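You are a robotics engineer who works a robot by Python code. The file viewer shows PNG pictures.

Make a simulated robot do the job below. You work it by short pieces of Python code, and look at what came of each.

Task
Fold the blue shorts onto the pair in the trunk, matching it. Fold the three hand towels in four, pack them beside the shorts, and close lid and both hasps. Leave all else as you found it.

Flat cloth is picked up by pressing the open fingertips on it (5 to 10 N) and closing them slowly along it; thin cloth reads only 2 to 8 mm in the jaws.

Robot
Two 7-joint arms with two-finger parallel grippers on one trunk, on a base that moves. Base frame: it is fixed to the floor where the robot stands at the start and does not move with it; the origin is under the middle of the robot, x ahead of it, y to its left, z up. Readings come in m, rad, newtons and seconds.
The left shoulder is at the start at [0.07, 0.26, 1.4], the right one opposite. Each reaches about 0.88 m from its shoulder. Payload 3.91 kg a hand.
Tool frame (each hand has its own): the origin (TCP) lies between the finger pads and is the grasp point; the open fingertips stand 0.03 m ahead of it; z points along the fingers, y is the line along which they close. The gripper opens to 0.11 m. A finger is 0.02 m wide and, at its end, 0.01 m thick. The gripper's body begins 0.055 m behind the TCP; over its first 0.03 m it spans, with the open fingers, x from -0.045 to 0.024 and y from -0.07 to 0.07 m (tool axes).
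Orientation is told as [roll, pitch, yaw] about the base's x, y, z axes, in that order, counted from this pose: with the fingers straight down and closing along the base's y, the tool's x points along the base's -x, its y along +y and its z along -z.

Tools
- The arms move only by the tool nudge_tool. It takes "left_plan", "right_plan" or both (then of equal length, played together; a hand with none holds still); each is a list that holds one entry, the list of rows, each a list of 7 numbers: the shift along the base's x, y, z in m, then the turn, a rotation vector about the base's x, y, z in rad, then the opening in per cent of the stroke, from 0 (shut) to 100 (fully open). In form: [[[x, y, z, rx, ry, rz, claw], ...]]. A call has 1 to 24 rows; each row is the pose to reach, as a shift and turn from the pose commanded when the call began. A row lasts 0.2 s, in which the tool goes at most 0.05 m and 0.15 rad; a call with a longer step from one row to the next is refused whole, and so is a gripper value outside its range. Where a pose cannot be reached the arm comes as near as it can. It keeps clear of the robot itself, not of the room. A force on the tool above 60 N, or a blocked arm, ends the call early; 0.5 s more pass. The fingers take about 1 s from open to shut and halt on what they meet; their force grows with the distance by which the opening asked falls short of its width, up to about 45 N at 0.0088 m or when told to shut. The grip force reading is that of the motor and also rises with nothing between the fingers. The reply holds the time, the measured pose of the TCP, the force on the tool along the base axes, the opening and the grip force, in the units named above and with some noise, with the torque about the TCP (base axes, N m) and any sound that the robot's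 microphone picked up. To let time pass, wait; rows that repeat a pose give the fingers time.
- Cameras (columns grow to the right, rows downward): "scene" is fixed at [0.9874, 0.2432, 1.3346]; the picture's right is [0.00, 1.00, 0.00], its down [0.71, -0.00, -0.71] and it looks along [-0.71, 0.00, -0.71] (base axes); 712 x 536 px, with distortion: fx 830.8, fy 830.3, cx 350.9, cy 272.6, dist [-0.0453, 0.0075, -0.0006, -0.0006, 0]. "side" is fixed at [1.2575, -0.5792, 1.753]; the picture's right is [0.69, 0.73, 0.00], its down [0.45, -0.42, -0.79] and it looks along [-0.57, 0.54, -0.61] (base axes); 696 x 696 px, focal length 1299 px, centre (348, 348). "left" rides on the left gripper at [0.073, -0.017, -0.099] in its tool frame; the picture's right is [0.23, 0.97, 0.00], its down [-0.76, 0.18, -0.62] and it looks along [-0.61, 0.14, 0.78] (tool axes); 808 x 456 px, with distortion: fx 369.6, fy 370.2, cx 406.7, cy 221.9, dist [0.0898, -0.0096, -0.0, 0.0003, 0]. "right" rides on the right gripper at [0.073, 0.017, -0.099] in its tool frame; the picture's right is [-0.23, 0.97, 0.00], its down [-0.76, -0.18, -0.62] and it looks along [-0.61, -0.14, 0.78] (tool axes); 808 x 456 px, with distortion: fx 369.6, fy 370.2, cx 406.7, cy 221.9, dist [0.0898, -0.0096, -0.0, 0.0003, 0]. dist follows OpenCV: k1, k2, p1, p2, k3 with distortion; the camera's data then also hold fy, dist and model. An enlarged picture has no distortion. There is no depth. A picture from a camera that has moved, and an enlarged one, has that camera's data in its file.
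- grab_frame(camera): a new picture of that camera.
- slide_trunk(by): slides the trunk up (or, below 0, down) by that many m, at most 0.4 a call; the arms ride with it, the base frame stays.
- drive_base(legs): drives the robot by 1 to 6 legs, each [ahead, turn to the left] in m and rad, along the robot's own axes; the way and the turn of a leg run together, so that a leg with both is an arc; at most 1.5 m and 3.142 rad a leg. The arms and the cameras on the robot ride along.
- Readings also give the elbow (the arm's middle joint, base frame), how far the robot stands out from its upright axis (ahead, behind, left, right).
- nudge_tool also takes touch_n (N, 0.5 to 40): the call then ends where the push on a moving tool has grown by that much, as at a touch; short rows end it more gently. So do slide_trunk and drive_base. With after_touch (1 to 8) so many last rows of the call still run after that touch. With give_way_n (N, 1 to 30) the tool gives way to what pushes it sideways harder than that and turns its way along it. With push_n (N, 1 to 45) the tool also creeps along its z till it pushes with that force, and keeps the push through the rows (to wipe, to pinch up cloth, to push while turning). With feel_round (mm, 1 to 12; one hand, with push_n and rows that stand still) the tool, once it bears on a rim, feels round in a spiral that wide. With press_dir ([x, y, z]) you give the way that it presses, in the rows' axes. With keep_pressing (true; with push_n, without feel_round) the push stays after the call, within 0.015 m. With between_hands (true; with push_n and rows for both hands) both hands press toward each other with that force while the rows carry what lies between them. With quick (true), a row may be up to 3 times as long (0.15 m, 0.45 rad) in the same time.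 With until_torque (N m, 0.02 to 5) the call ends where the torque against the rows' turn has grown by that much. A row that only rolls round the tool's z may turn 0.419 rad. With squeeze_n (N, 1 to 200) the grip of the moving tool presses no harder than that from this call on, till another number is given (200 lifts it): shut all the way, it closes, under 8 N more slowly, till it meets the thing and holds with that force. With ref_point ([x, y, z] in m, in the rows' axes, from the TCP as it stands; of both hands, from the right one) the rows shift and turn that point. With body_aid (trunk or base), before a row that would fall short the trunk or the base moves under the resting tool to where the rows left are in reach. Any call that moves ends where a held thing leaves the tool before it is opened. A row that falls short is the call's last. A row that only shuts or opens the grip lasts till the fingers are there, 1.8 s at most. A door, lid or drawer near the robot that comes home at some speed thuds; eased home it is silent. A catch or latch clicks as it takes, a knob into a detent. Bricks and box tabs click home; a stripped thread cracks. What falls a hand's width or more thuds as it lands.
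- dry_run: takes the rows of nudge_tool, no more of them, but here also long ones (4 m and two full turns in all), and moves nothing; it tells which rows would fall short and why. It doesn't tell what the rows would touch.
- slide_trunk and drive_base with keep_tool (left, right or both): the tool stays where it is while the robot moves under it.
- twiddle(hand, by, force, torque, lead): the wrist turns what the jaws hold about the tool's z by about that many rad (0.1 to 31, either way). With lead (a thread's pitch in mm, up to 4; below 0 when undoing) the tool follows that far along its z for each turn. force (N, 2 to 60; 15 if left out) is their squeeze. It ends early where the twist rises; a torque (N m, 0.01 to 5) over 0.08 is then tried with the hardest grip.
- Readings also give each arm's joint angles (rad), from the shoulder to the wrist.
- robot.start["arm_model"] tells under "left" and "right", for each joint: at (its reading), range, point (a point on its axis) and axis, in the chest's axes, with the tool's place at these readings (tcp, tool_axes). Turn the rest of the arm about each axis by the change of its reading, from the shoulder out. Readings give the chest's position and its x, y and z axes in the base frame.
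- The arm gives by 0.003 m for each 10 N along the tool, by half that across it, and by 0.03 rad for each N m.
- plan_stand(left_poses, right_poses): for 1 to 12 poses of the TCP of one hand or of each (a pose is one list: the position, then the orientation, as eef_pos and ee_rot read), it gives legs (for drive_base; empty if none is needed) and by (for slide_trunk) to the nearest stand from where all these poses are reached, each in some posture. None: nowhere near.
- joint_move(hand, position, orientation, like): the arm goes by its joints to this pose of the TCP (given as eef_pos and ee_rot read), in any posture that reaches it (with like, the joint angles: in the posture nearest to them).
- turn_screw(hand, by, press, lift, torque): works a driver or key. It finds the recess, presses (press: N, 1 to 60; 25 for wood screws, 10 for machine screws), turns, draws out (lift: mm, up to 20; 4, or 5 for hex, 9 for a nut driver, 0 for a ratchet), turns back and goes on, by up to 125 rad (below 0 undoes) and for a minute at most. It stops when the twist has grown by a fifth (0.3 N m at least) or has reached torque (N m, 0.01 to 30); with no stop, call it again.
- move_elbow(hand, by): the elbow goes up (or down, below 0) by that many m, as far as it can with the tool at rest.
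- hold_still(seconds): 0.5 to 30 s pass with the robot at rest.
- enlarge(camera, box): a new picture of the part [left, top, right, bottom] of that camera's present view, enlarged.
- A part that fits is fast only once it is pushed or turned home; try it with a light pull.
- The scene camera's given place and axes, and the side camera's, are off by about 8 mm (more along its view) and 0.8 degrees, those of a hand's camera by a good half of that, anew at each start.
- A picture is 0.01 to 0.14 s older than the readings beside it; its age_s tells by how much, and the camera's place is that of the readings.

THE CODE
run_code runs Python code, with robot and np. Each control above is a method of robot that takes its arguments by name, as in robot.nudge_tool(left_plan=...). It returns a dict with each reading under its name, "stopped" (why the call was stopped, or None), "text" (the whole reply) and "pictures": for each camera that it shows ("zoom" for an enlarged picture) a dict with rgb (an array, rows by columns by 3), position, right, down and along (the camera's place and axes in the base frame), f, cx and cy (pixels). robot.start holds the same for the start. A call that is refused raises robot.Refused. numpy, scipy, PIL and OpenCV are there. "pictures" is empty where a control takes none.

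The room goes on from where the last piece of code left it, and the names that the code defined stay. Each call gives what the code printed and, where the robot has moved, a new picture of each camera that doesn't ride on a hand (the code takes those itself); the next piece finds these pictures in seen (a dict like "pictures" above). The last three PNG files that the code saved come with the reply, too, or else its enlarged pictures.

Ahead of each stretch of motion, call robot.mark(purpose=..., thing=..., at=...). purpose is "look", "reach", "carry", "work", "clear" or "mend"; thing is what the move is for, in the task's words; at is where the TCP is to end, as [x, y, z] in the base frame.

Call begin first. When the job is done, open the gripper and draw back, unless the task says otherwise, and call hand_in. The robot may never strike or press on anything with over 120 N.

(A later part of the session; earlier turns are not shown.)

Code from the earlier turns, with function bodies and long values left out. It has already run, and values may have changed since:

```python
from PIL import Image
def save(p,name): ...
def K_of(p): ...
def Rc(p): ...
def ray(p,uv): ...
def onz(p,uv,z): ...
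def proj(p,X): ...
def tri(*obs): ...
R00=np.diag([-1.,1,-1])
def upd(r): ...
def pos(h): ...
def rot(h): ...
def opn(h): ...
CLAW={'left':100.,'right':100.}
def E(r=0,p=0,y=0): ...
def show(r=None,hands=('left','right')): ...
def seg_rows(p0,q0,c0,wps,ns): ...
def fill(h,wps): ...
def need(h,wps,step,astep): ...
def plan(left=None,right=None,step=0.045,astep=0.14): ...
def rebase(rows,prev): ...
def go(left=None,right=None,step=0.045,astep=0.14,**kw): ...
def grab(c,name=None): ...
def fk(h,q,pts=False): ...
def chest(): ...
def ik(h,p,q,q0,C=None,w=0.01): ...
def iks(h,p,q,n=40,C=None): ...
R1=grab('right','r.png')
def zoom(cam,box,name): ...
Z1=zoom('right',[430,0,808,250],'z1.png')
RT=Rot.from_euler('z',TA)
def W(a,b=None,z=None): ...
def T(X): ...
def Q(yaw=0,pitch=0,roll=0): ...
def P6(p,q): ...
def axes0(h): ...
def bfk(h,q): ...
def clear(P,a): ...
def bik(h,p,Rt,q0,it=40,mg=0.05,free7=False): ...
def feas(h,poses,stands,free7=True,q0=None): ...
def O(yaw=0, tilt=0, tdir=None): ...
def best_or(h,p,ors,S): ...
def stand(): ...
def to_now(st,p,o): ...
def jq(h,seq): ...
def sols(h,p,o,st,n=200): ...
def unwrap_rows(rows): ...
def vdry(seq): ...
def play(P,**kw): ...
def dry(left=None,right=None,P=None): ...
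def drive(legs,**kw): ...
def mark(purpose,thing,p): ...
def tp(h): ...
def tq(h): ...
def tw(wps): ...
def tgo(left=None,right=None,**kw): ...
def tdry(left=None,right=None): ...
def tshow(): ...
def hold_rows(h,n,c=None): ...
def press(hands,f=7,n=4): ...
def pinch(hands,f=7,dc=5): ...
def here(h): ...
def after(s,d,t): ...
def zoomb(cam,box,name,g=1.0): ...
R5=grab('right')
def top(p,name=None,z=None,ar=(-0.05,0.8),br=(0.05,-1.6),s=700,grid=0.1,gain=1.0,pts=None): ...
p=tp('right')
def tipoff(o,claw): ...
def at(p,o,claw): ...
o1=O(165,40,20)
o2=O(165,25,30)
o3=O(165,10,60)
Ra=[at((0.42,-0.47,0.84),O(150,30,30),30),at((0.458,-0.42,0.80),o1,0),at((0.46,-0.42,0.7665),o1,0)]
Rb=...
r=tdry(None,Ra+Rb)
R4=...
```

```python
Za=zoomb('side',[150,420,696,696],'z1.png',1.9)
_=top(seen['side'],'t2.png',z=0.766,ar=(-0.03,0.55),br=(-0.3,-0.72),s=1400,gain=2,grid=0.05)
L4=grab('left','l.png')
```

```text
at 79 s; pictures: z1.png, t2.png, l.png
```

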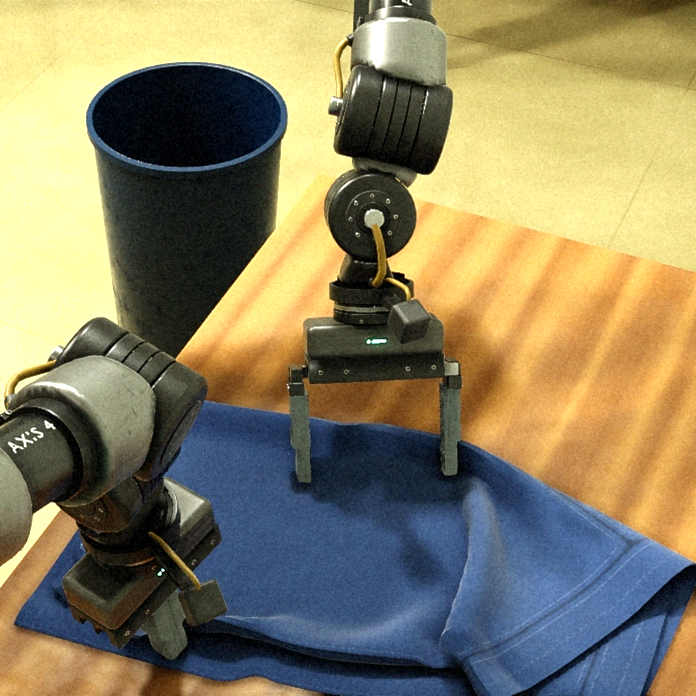

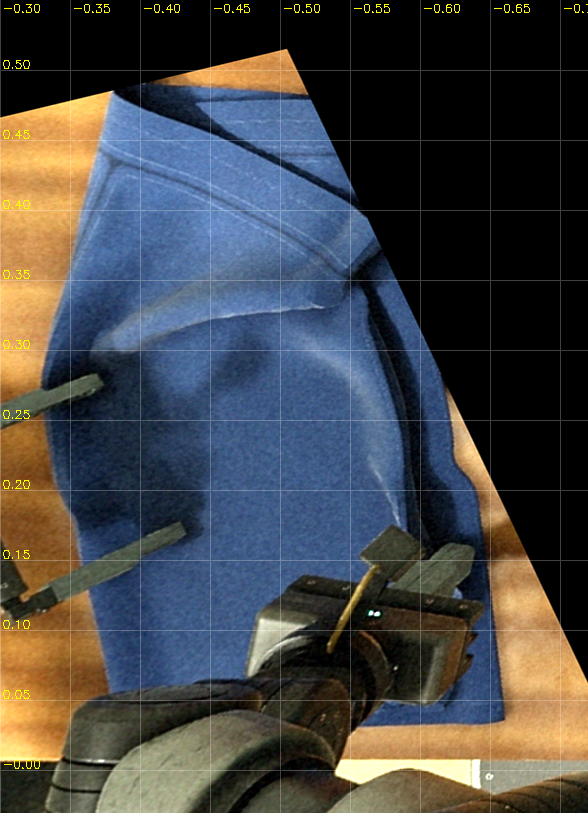

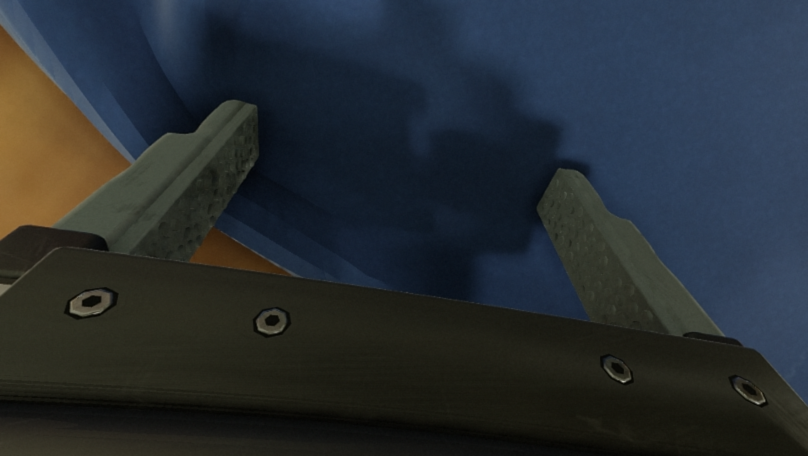

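```python
o=O(93,10,-87)
Ra=[at((0.14,-0.625,0.83),O(150,5,60),40),at((0.122,-0.535,0.83),o,100),at((0.122,-0.53,0.770),o,100)]
Rb=[at((0.126,-0.655,0.769),o,100),at((0.126,-0.665,0.80),o,100)]
r=tdry(None,Ra+Rb)
if 'every row' in r['text']:
    mark('mend','blue shorts',Ra[-1][0]);tgo(None,Ra,step=0.03)
    R4=grab('right','z1.png')
```

```text
every row is in reach
t 82.5 stand [-0.298 -0.501  0.954  1.2  ]
  left [ 0.2132 -0.3741  0.7948] z [ 0.24 -0.44 -0.87] y [-0.88 -0.48  0.  ] F [0.4 0.4 7.7] open 0.1102 grip 0.0 q [ 1.49  0.53 -2.14  1.83 -0.45 -0.28 -1.53]
  right [ 0.1221 -0.5351  0.8008] z [ 0.01 -0.17 -0.99] y [-1.   -0.05  0.  ] F [ 0.2 -0.4 -0.2] open 0.1094 grip 0.1 q [ 1.59 -0.11 -2.14  1.72 -1.17 -0.02  1.78]
at 83 s; pictures: scene, side, z1.png
```

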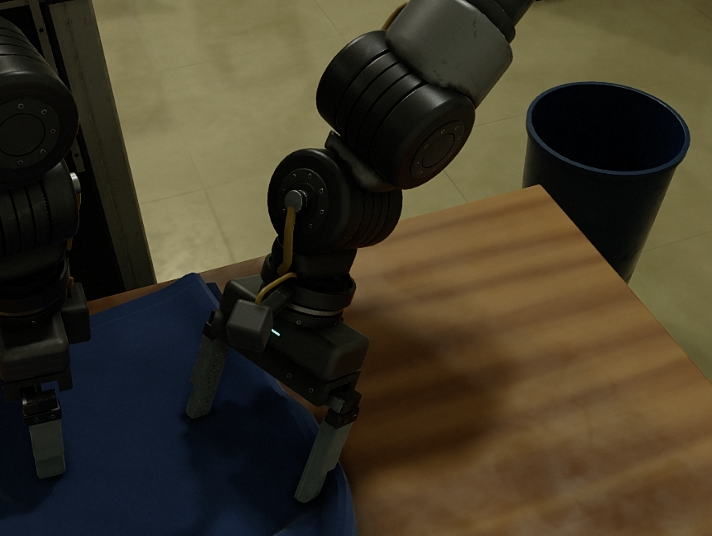

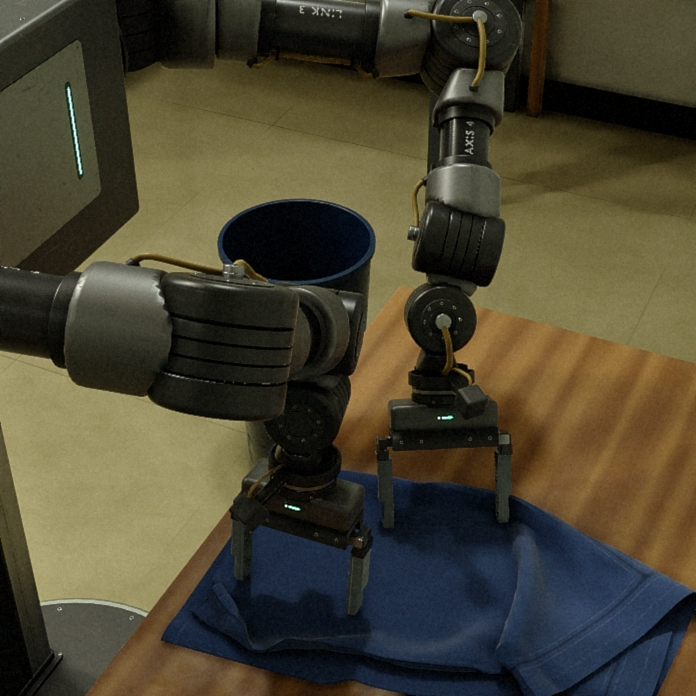

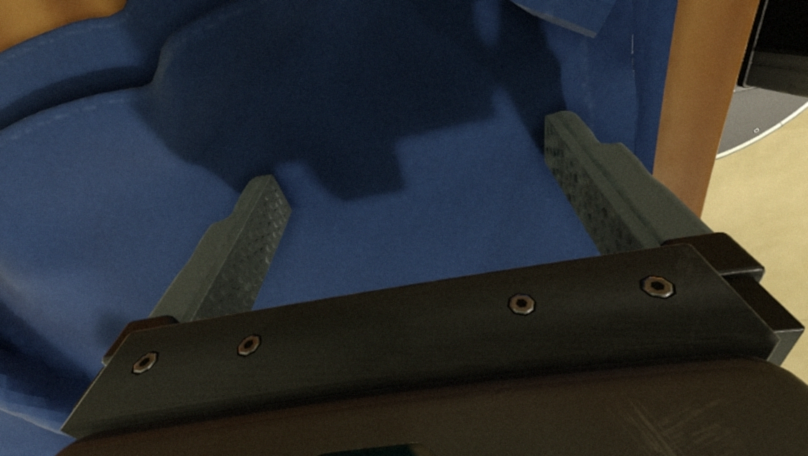

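```python
Rb=[at((0.128,-0.60,0.769),o,100),at((0.126,-0.655,0.7675),o,100),at((0.126,-0.665,0.82),o,100)]
mark('mend','blue shorts',Rb[-1][0]);tgo(None,Rb,step=0.015)
R4=grab('right','r.png')
```

```text
t 85.5 stand [-0.298 -0.501  0.954  1.2  ]
  left [ 0.2132 -0.3741  0.7948] z [ 0.24 -0.44 -0.87] y [-0.88 -0.48  0.  ] F [0.4 0.7 8.1] open 0.1102 grip 0.0 q [ 1.49  0.53 -2.14  1.83 -0.45 -0.28 -1.53]
  right [ 0.1267 -0.6694  0.852 ] z [ 0.01 -0.17 -0.99] y [-1.   -0.05 -0.  ] F [ 0.1 -0.3  0. ] open 0.1094 grip 0.0 q [ 1.73  0.24 -2.17  2.06 -1.17 -0.08  1.72]
at 86 s; pictures: scene, side, r.png
```

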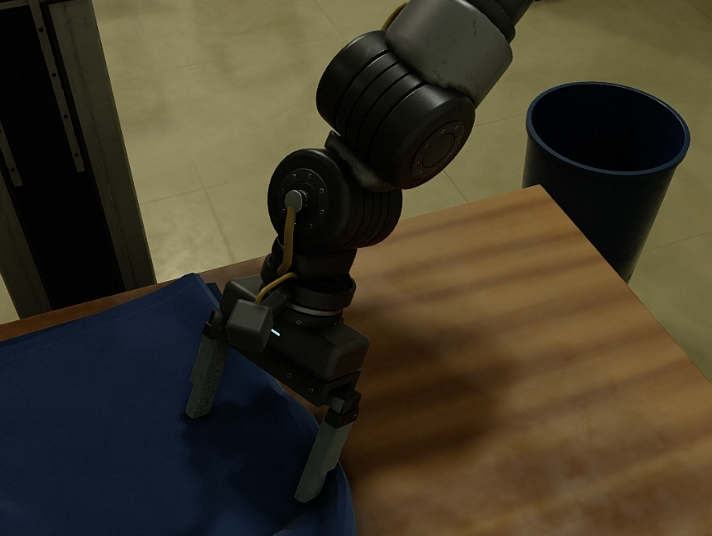

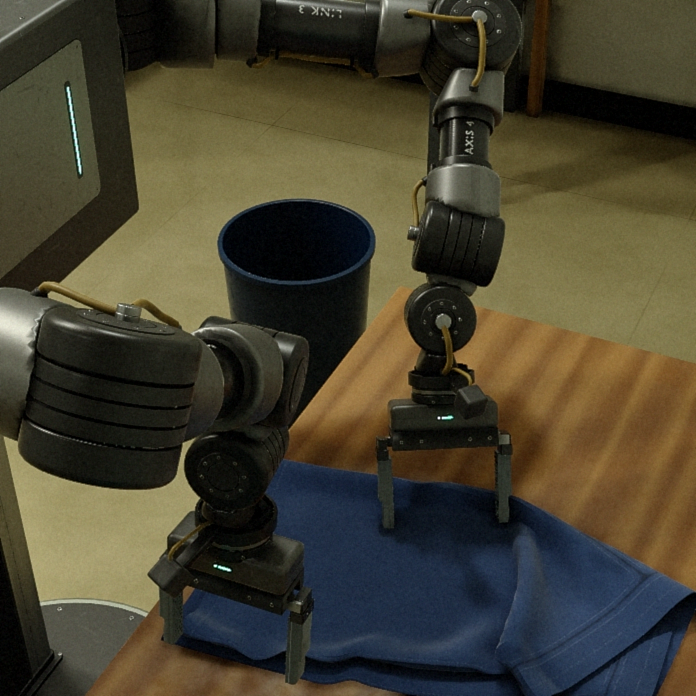

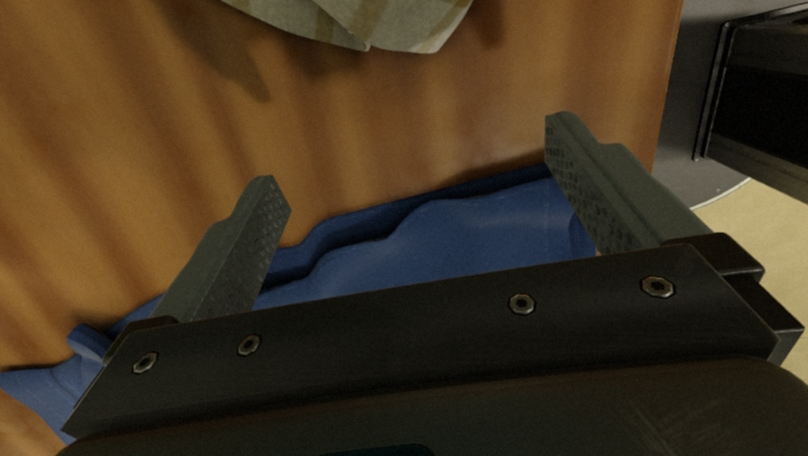

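```python
_=top(R4,'t1.png',z=0.766,ar=(-0.03,0.55),br=(-0.3,-0.72),s=1400,gain=2,grid=0.05)
_=top(seen['side'],'t2.png',z=0.766,ar=(-0.03,0.55),br=(-0.3,-0.72),s=1400,gain=2,grid=0.05)
_=top(seen['scene'],'t3.png',z=0.766,ar=(-0.03,0.55),br=(-0.3,-0.72),s=1400,gain=2.6,grid=0.05)
```

```text
at 86 s; pictures: t1.png, t2.png, t3.png
```

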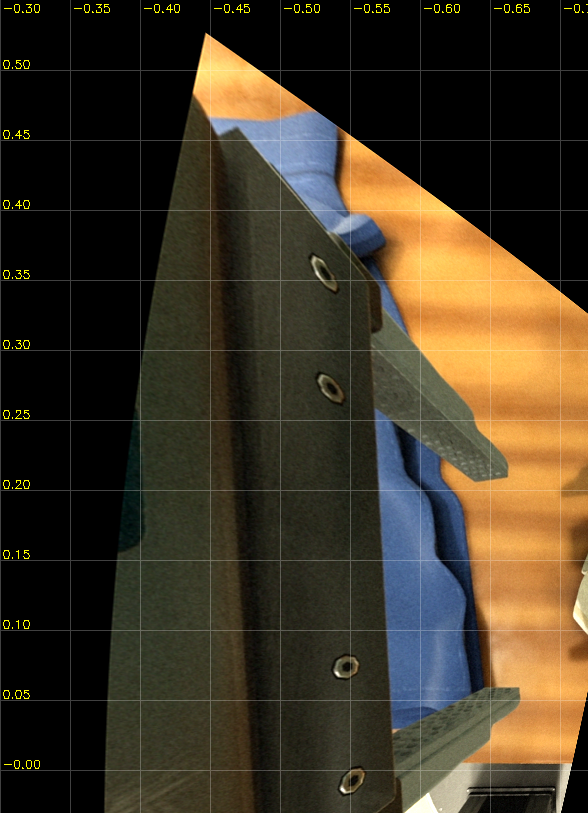

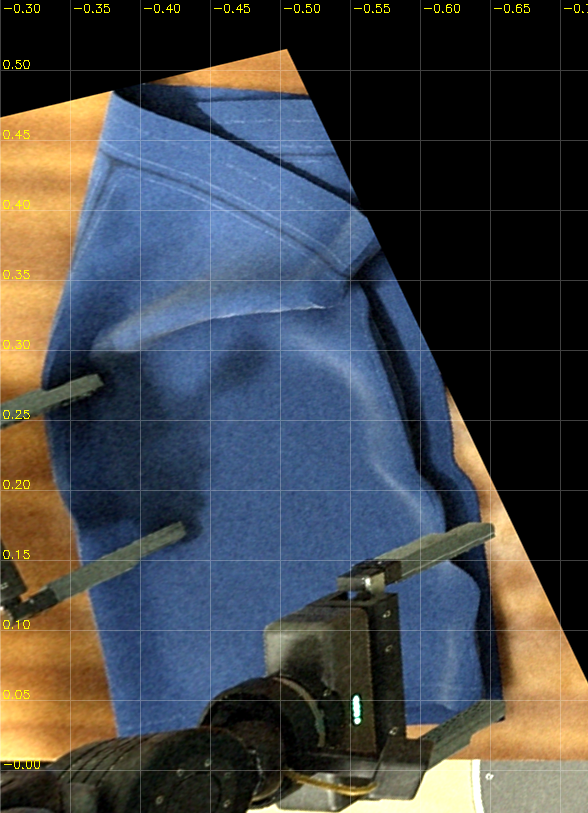

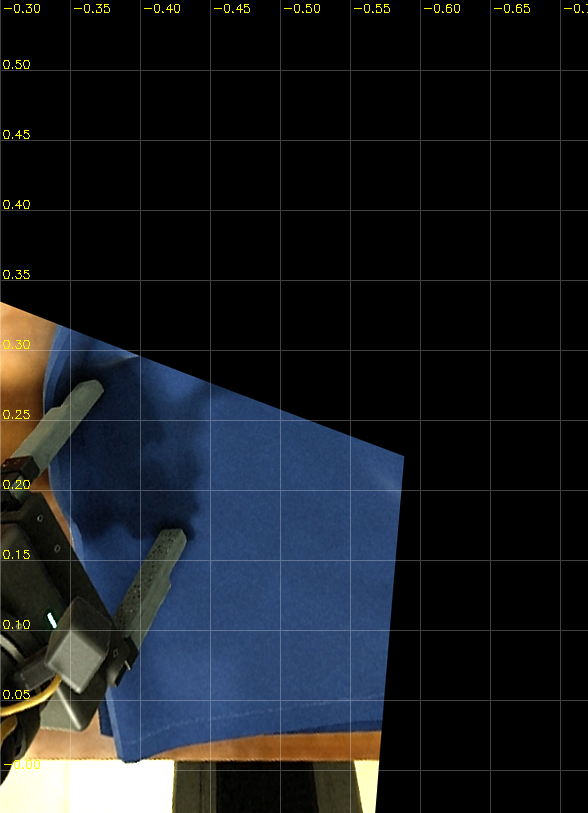

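```python
o1=O(165,38,15)
Ra=[at((0.24,-0.60,0.88),O(125,15,10),50),at((0.385,-0.515,0.84),o1,0)]
Rb=[at((0.398,-0.513,0.768),o1,0),at((0.44,-0.485,0.766),o1,0),at((0.475,-0.455,0.766),O(165,41,18),0)]
r=tdry(None,Ra+Rb)
if 'every row' in r['text']:
    mark('mend','blue shorts',Ra[-1][0]);tgo(None,Ra,step=0.04)
    R4=grab('right','r.png')
    _=top(R4,'t1.png',z=0.768,ar=(0.2,0.55),br=(-0.3,-0.72),s=1600,gain=1.6,grid=0.05)
```

```text
every row is in reach
t 88.8 stand [-0.298 -0.501  0.954  1.2  ]
  left [ 0.2132 -0.3741  0.7948] z [ 0.24 -0.44 -0.87] y [-0.88 -0.48  0.  ] F [0.4 0.4 8.1] open 0.1102 grip 0.0 q [ 1.49  0.53 -2.14  1.83 -0.45 -0.28 -1.53]
  right [ 0.3756 -0.5146  0.8707] z [ 0.6   0.16 -0.78] y [-0.15 -0.94 -0.31] F [ 0.3 -0.6  0.3] open 0.0 grip 34.8 q [ 1.66  0.04 -2.21  1.39 -0.67 -0.41  0.06]
at 89 s; pictures: scene, side, r.png, t1.png
```

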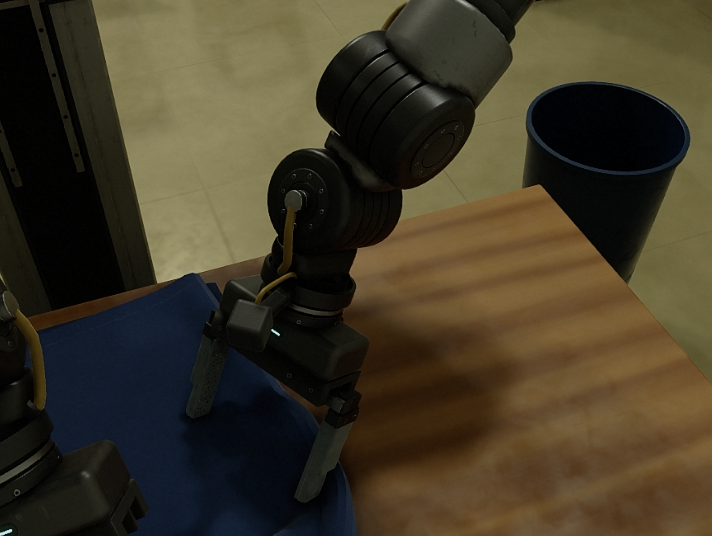

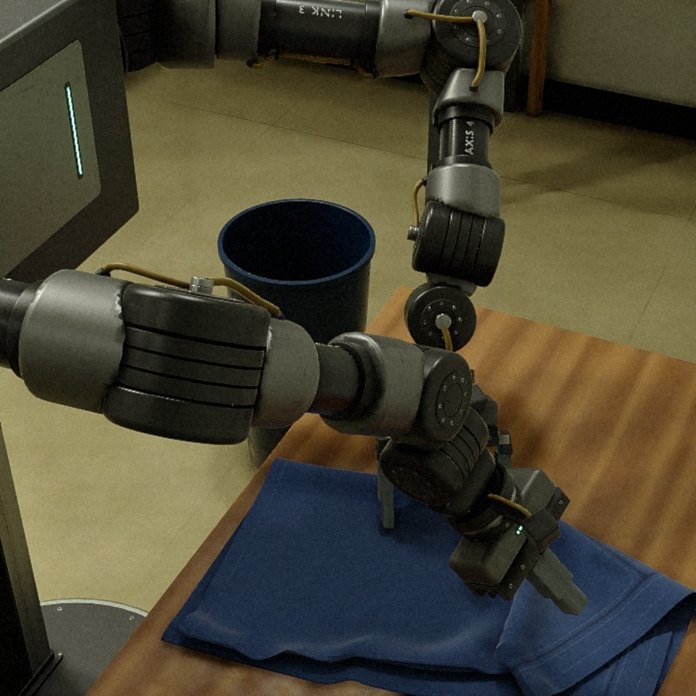

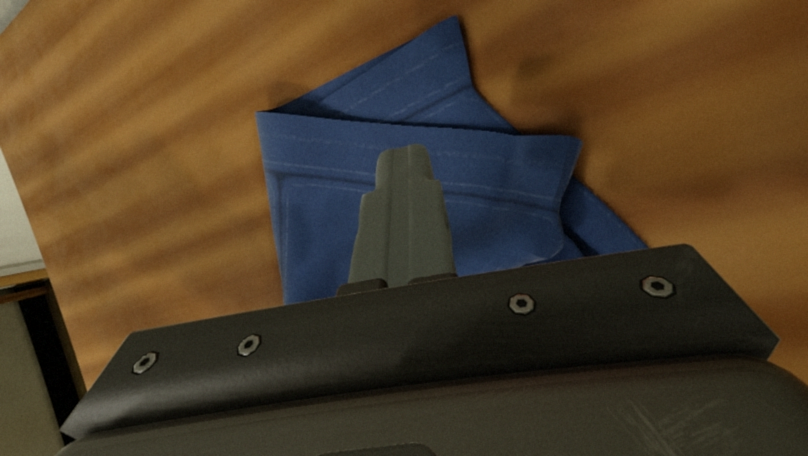

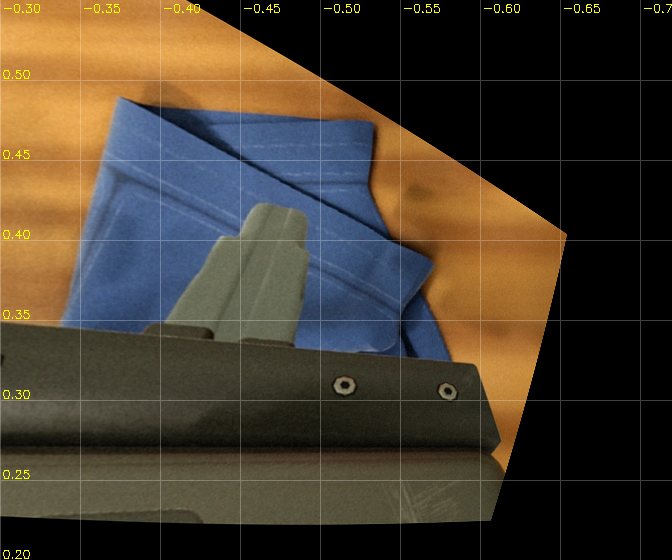

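```python
mark('mend','blue shorts',(0.465,-0.462,0.798))
tgo(None,[at((0.395,-0.52,0.767),o1,0)],step=0.02)
r=play({'right':hold_rows('right',3)},push_n=2,press_dir=[0,0,-1]);tshow()
p=tp('right')
tgo(None,[(p+[0.04,0.025,0],None,0),(p+[0.074,0.058,0],O(165,40,17),0)],step=0.01,push_n=2,press_dir=[0,0,-1])
R4=grab('right','r.png')
_=top(R4,'t1.png',z=0.766,ar=(0.2,0.55),br=(-0.25,-0.67),s=1600,gain=1.6,grid=0.05)
```

```text
t 90.7 stand [-0.298 -0.501  0.954  1.201]
  left [ 0.2132 -0.3741  0.7948] z [ 0.24 -0.44 -0.87] y [-0.88 -0.48  0.  ] F [0.6 0.4 8. ] open 0.1102 grip 0.1 q [ 1.49  0.53 -2.14  1.83 -0.45 -0.28 -1.53]
  right [ 0.3868 -0.5195  0.7985] z [ 0.6   0.16 -0.79] y [-0.16 -0.94 -0.31] F [ 0.1 -0.5  0.4] open 0.0 grip 35.3 q [ 1.48  0.04 -2.18  1.2  -0.58 -0.43 -0.12]
t 91.7 stand [-0.298 -0.5    0.954  1.201]
  left [ 0.2132 -0.3741  0.7948] z [ 0.24 -0.44 -0.87] y [-0.88 -0.48  0.  ] F [0.4 0.7 7.9] open 0.1102 grip 0.1 q [ 1.49  0.53 -2.14  1.83 -0.45 -0.28 -1.53]
  right [ 0.3866 -0.5194  0.7969] z [ 0.6   0.16 -0.79] y [-0.16 -0.94 -0.31] F [ 0.1 -0.5  1.2] open 0.0 grip 34.7 q [ 1.47  0.03 -2.18  1.2  -0.57 -0.43 -0.12]
t 94.2 stand [-0.298 -0.5    0.954  1.201]
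  left [ 0.2133 -0.374   0.7949] z [ 0.24 -0.44 -0.87] y [-0.87 -0.48 -0.  ] F [0.8 0.6 7.5] open 0.1102 grip 0.0 q [ 1.49  0.53 -2.14  1.83 -0.45 -0.28 -1.53]
  right [ 0.4602 -0.4605  0.7959] z [ 0.61  0.19 -0.77] y [-0.14 -0.93 -0.34] F [-0.4 -1.2  1.4] open 0.0 grip 34.9 q [ 1.31 -0.27 -2.21  0.42 -0.52 -0.04 -0.32]
at 94 s; pictures: scene, side, r.png, t1.png
```

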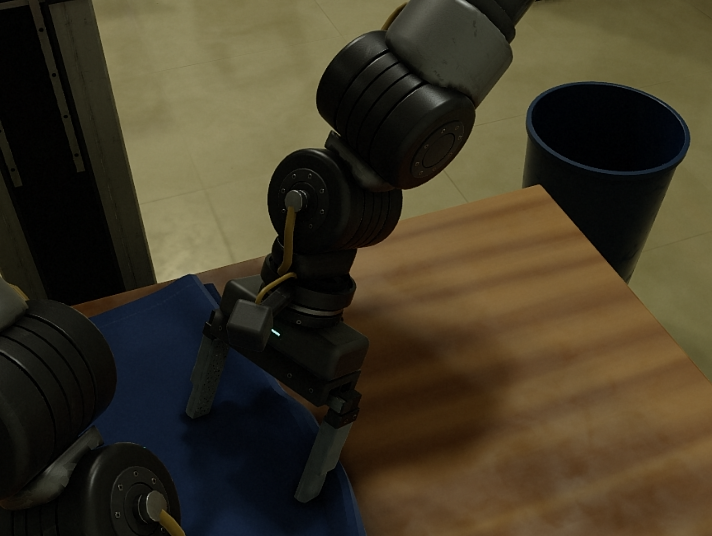

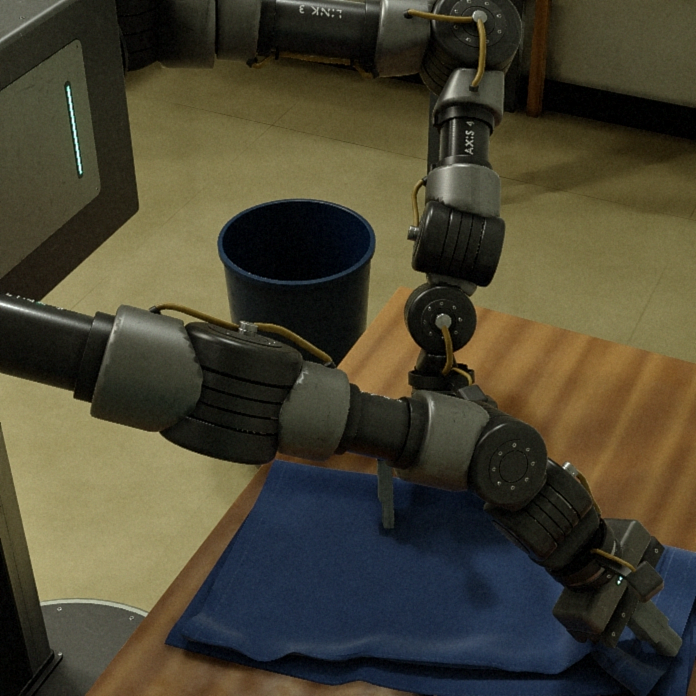

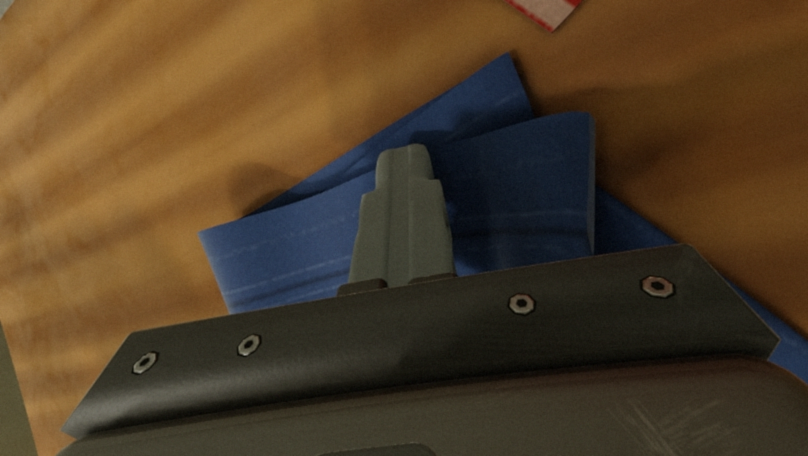

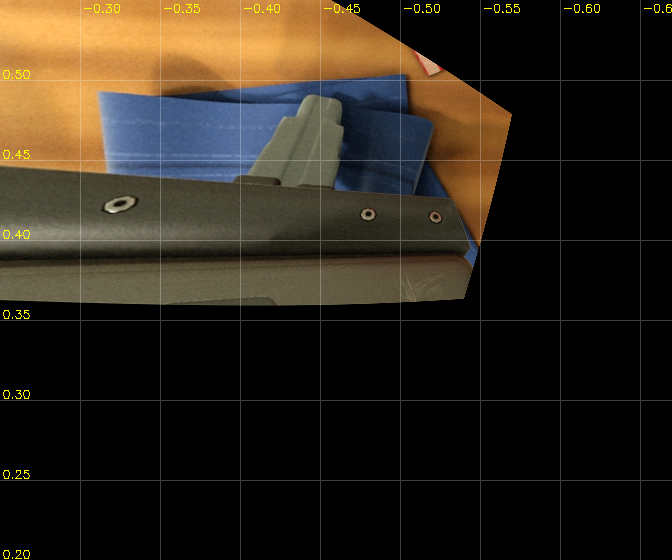

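```python
im=(np.clip(R5['rgb']/255.*3.2,0,1)**0.8*255).astype(np.uint8)
Image.fromarray(im[0:270,370:808]).resize((1095,675),Image.BICUBIC).save('z1.png')
X,e=tri((R1,(428,118)),(R5,(614,245)));print('front-left rim',T(X),e)
_=top(R5,'t1.png',z=0.772,ar=(0.0,0.42),br=(-0.88,-1.3),s=1800,gain=3.2,grid=0.05)
```

```text
front-left rim [ 0.0593 -0.9346  0.8695] [0.0003, 0.0003]
at 94 s; pictures: z1.png, t1.png
```

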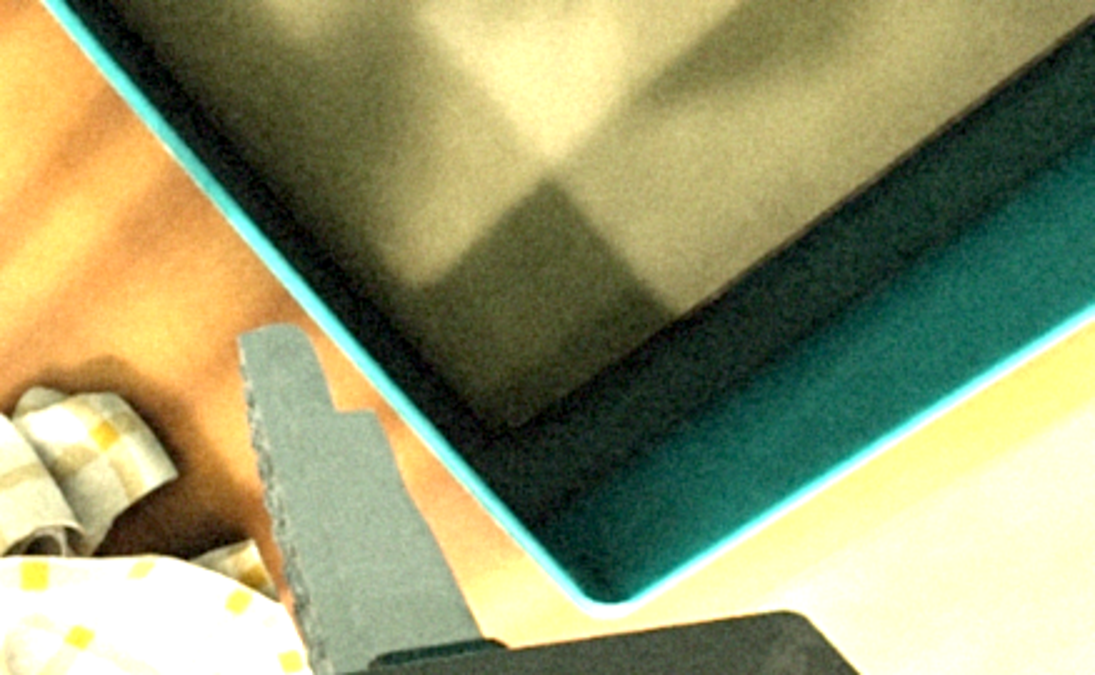

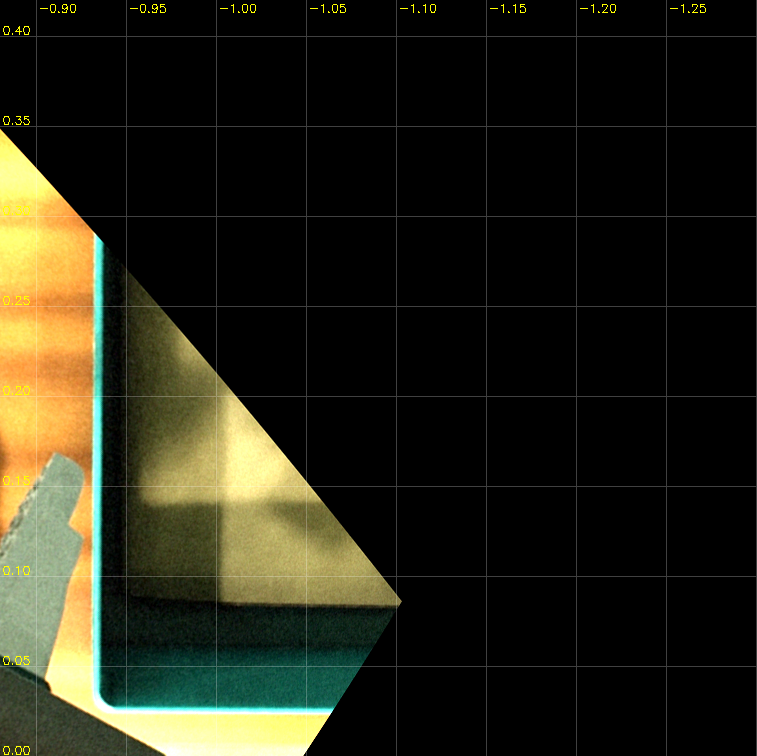

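```python
def onplane(p,uv,axis,val):
    o,v=ray(p,uv);o=T(o);v=RT.inv().apply(v);t=(val-o[axis])/v[...,axis];return o+v*np.asarray(t)[...,None]
print('lid left edge',onplane(Z1,[(247,410),(262,445),(243,402)],1,-0.932))
oL=O(93,8,-87);oR=O(93,5,93)
Lw=[(tp('left')+[0,0,0.015],None,100),at((0.232,-0.366,0.785),O(100,14,-78),60),at((0.232,-0.366,0.769),oL,50)]
Rw=[(tp('right')+[-0.005,0,0.03],None,0),at((0.25,-0.565,0.82),O(100,8,60),50),at((0.243,-0.57,0.769),oR,50)]
r=tdry(Lw,Rw)
s0=stand()
for SC in ([-0.27,-0.80,-30,1.33],[-0.27,-0.78,-35,1.3]):
    sU=np.r_[s0[:3],SC[3]]
    seq=[(s0,dict(left=Lw[-1],right=Rw[-1])),(sU,dict(left=((0.2,-0.37,1.2),O(90,25,0)),right=((0.2,-0.57,1.2),O(90,25,0)))),
     (SC,dict(left=((0.25,-0.985,1.2),O(90,30,0)),right=((0.25,-1.19,1.2),O(90,30,0)))),
     (SC,dict(left=((0.335,-0.985,1.08),O(90,35,0)),right=((0.335,-1.19,1.08),O(90,35,0)))),
     (SC,dict(left=((0.2,-0.985,0.95),O(90,20,0)),right=((0.2,-1.19,0.95),O(90,20,0)))),
     (SC,dict(left=((0.08,-0.985,0.83),O(90,0,0)),right=((0.08,-1.19,0.83),O(90,0,0))))]
    _=vdry(seq)
```

```text
lid left edge [[ 0.3435 -0.932   0.8942]
 [ 0.3668 -0.932   0.9223]
 [ 0.336  -0.932   0.8888]]
every row is in reach
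every row is in reach
every row is in reach
at 94 s; pictures: scene, side
```

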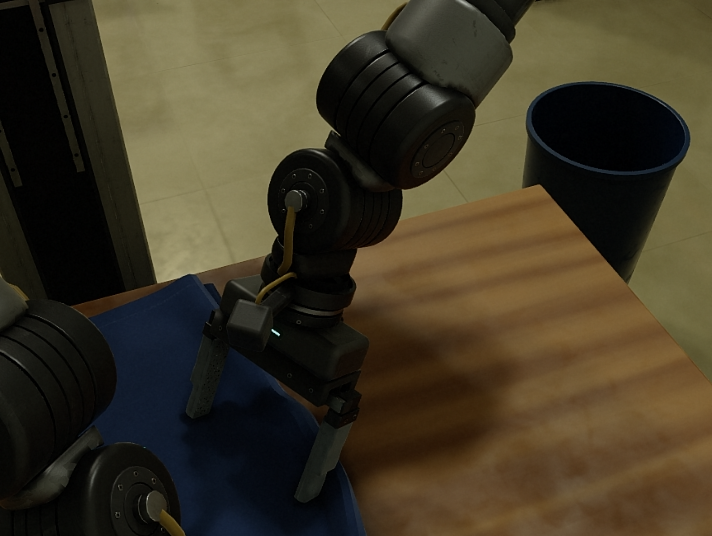

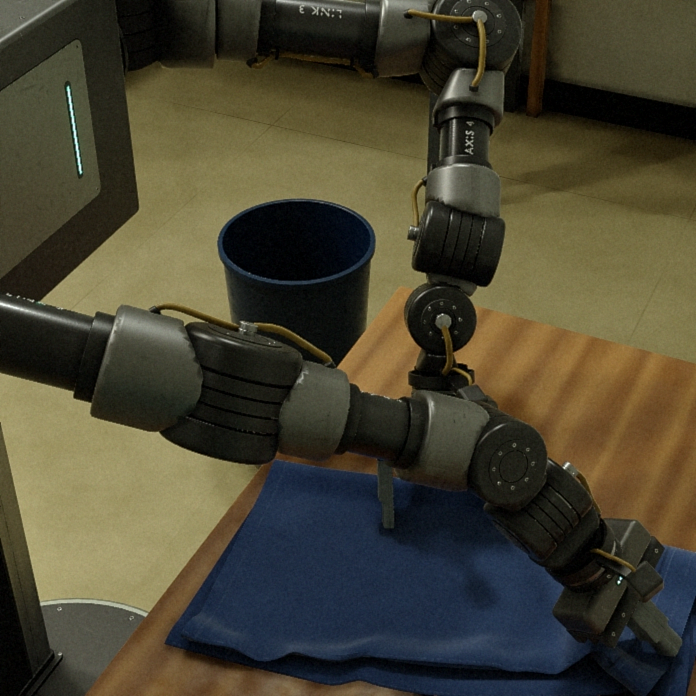

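```python
mark('reach','blue shorts',Rw[-1][0])
tgo(Lw,Rw,step=0.04)
r=press(['left','right'],8,4)
L4=grab('left','l.png');R4=grab('right','r.png')
```

```text
t 97.3 stand [-0.297 -0.501  0.954  1.199]
  left [ 0.2315 -0.3718  0.7969] z [ 0.01 -0.14 -0.99] y [-1.   -0.05  0.  ] F [0.6 0.2 1.1] open 0.0551 grip 0.0 q [ 1.62  0.24 -2.23  1.57 -0.79  0.08 -1.76]
  right [ 0.2439 -0.5729  0.799 ] z [-0.01  0.09 -1.  ] y [-1.   -0.05  0.  ] F [-0.3 -0.4 -0.4] open 0.0551 grip 0.1 q [ 1.37  0.2  -1.72  1.37 -1.27 -0.11  1.12]
clock: 98.5

t 98.5 stand [-0.299 -0.501  0.954  1.2  ]
  left [ 0.2317 -0.3717  0.7949] z [ 0.01 -0.14 -0.99] y [-1.   -0.05 -0.  ] F [0.5 0.9 9.6] open 0.0551 grip 0.1 q [ 1.62  0.24 -2.23  1.57 -0.79  0.08 -1.77]
  right [ 0.2442 -0.5732  0.7944] z [-0.01  0.09 -1.  ] y [-1.   -0.05  0.  ] F [ 0.3 -0.8  8.1] open 0.0551 grip 0.0 q [ 1.36  0.2  -1.72  1.35 -1.26 -0.11  1.11]
at 99 s; pictures: scene, side, l.png, r.png
```

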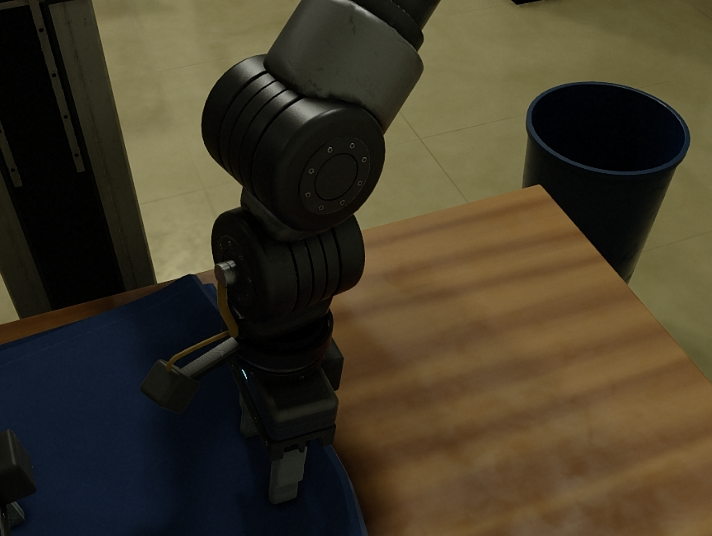

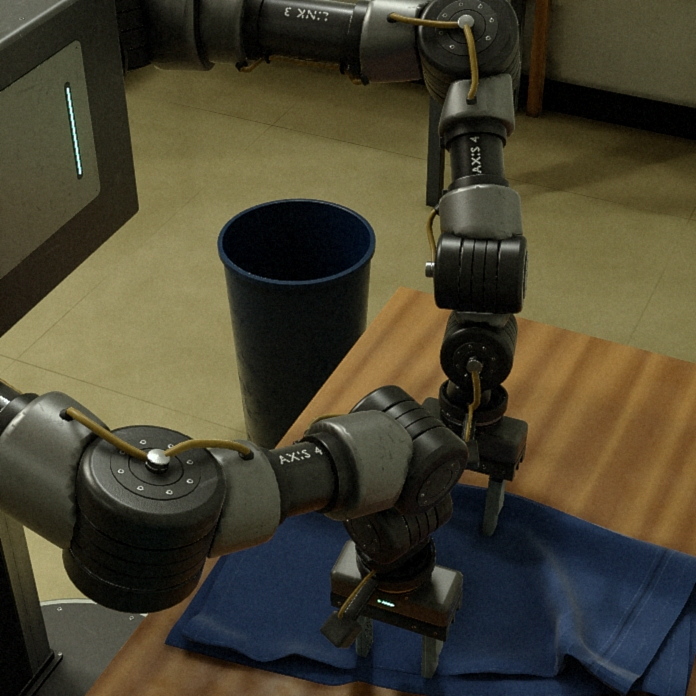

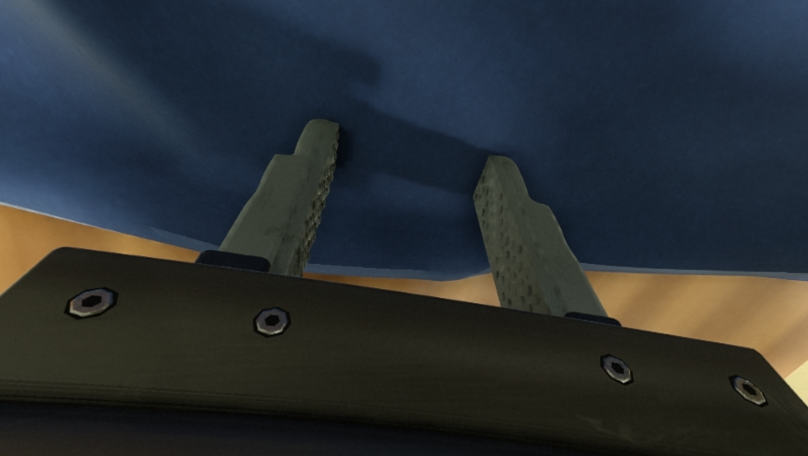

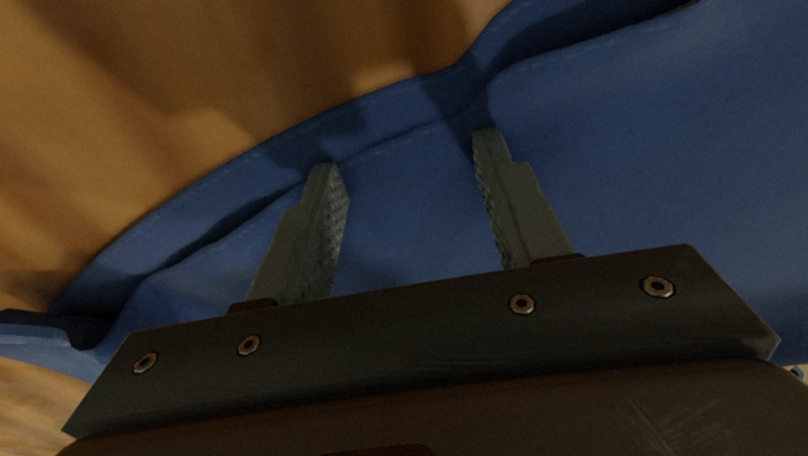

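```python
def pinch(hands,f=7,n=3,extra=1):
    P={h:[[0,0,0,0,0,0,max(0,CLAW[h]*(1-(i+1)/n))] for i in range(n)]+[[0]*7]*extra for h in hands}
    r=play(P,push_n=f,press_dir=[0,0,-1]);tshow();return r
mark('work','blue shorts',tp('right'))
r=pinch(['left','right'],8,n=4,extra=3)
L4=grab('left','l.png');R4=grab('right','r.png')
```

```text
t 106.5 stand [-0.299 -0.501  0.954  1.199]
  left [ 0.2308 -0.3726  0.7978] z [ 0.01 -0.13 -0.99] y [-1.   -0.05  0.  ] F [ 0.3 -0.9  8. ] open 0.0079 grip 38.2 q [ 1.62  0.23 -2.23  1.57 -0.8   0.08 -1.76]
  right [ 0.2442 -0.5728  0.7952] z [-0.    0.09 -1.  ] y [-1.   -0.04  0.  ] F [-0.3 -0.6  7.8] open 0.0086 grip 17.9 q [ 1.36  0.2  -1.72  1.36 -1.26 -0.12  1.11]
at 107 s; pictures: scene, side, l.png, r.png
```

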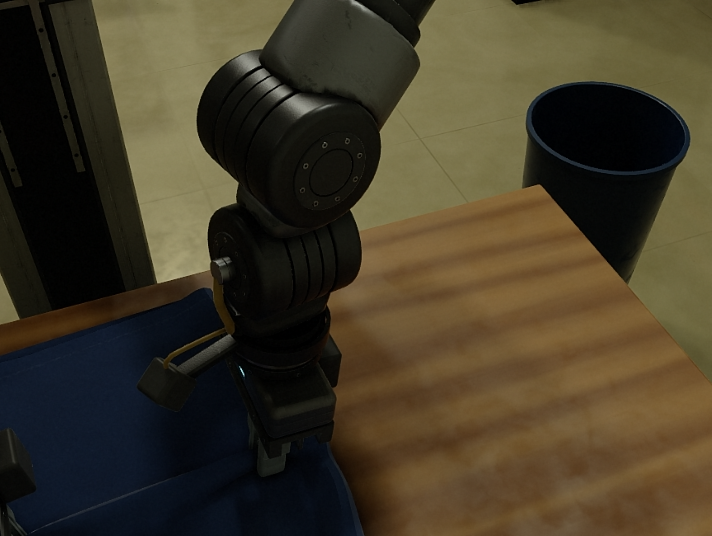

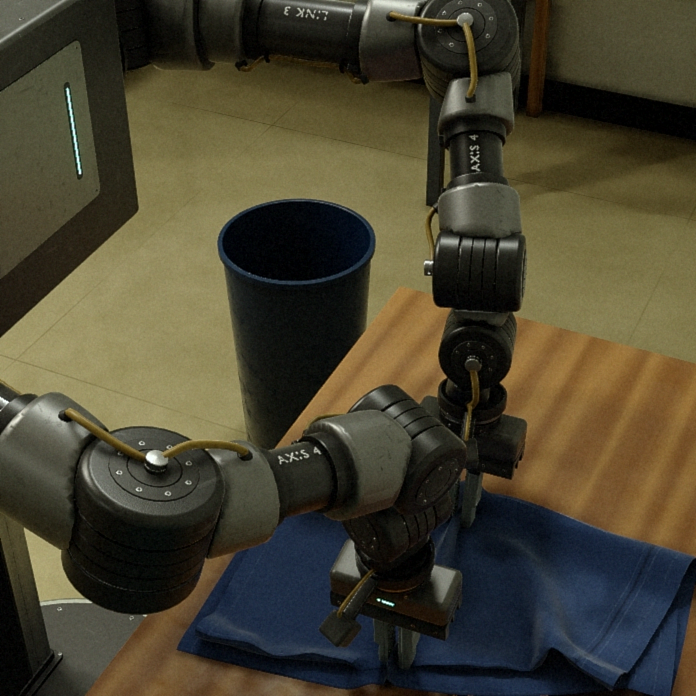

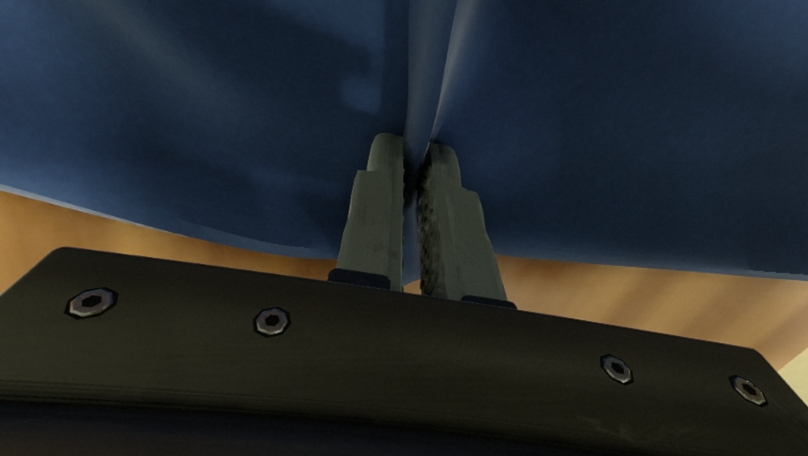

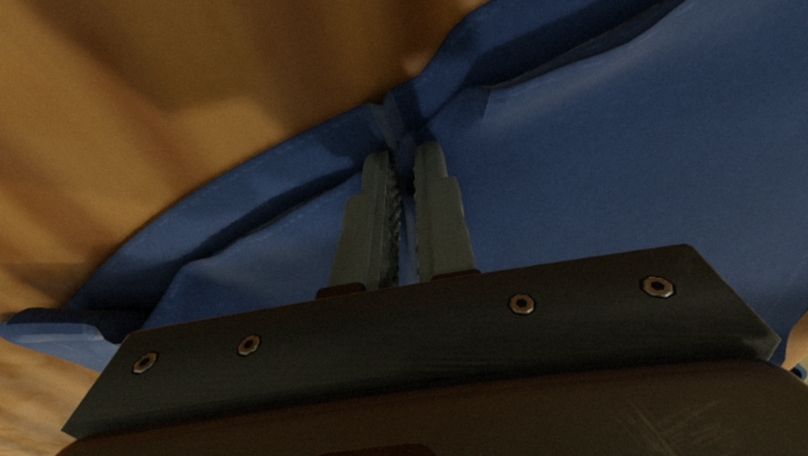

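```python
pl,pr=tp('left'),tp('right');print(np.linalg.norm(pl-pr))
mark('carry','blue shorts',(0.22,-0.573,1.15))
tgo([(pl+[0,0,0.03],None,0)],[(pr+[0,0,0.033],None,0)],step=0.01)
r=upd(robot.slide_trunk(by=0.12));print(r['stopped']);tshow()
L4=grab('left','l.png');R4=grab('right','r.png')
```

```text
0.20066392301557345
t 107.8 stand [-0.297 -0.5    0.961  1.199]
  left [ 0.2315 -0.3722  0.8243] z [ 0.01 -0.13 -0.99] y [-1.   -0.05  0.  ] F [ 0.7 -0.1 -0.2] open 0.0072 grip 34.8 q [ 1.68  0.25 -2.21  1.62 -0.83  0.1  -1.74]
  right [ 0.244  -0.573   0.8234] z [-0.01  0.09 -1.  ] y [-1.   -0.04  0.  ] F [-0.2 -0.  -0.8] open 0.0083 grip 15.7 q [ 1.45  0.21 -1.77  1.43 -1.25 -0.05  1.19]
None
t 109.9 stand [-0.296 -0.5    0.954  1.32 ]
  left [ 0.2327 -0.3719  0.9427] z [ 0.   -0.13 -0.99] y [-1.   -0.05  0.  ] F [ 0.3 -0.3 -0.6] open 0.0072 grip 34.6 q [ 1.67  0.25 -2.2   1.62 -0.83  0.09 -1.74]
  right [ 0.2449 -0.573   0.9424] z [-0.01  0.09 -1.  ] y [-1.   -0.04  0.  ] F [-0.2  0.1 -1.3] open 0.0083 grip 16.3 q [ 1.44  0.21 -1.76  1.42 -1.26 -0.06  1.18]
at 110 s; pictures: scene, side, l.png, r.png
```

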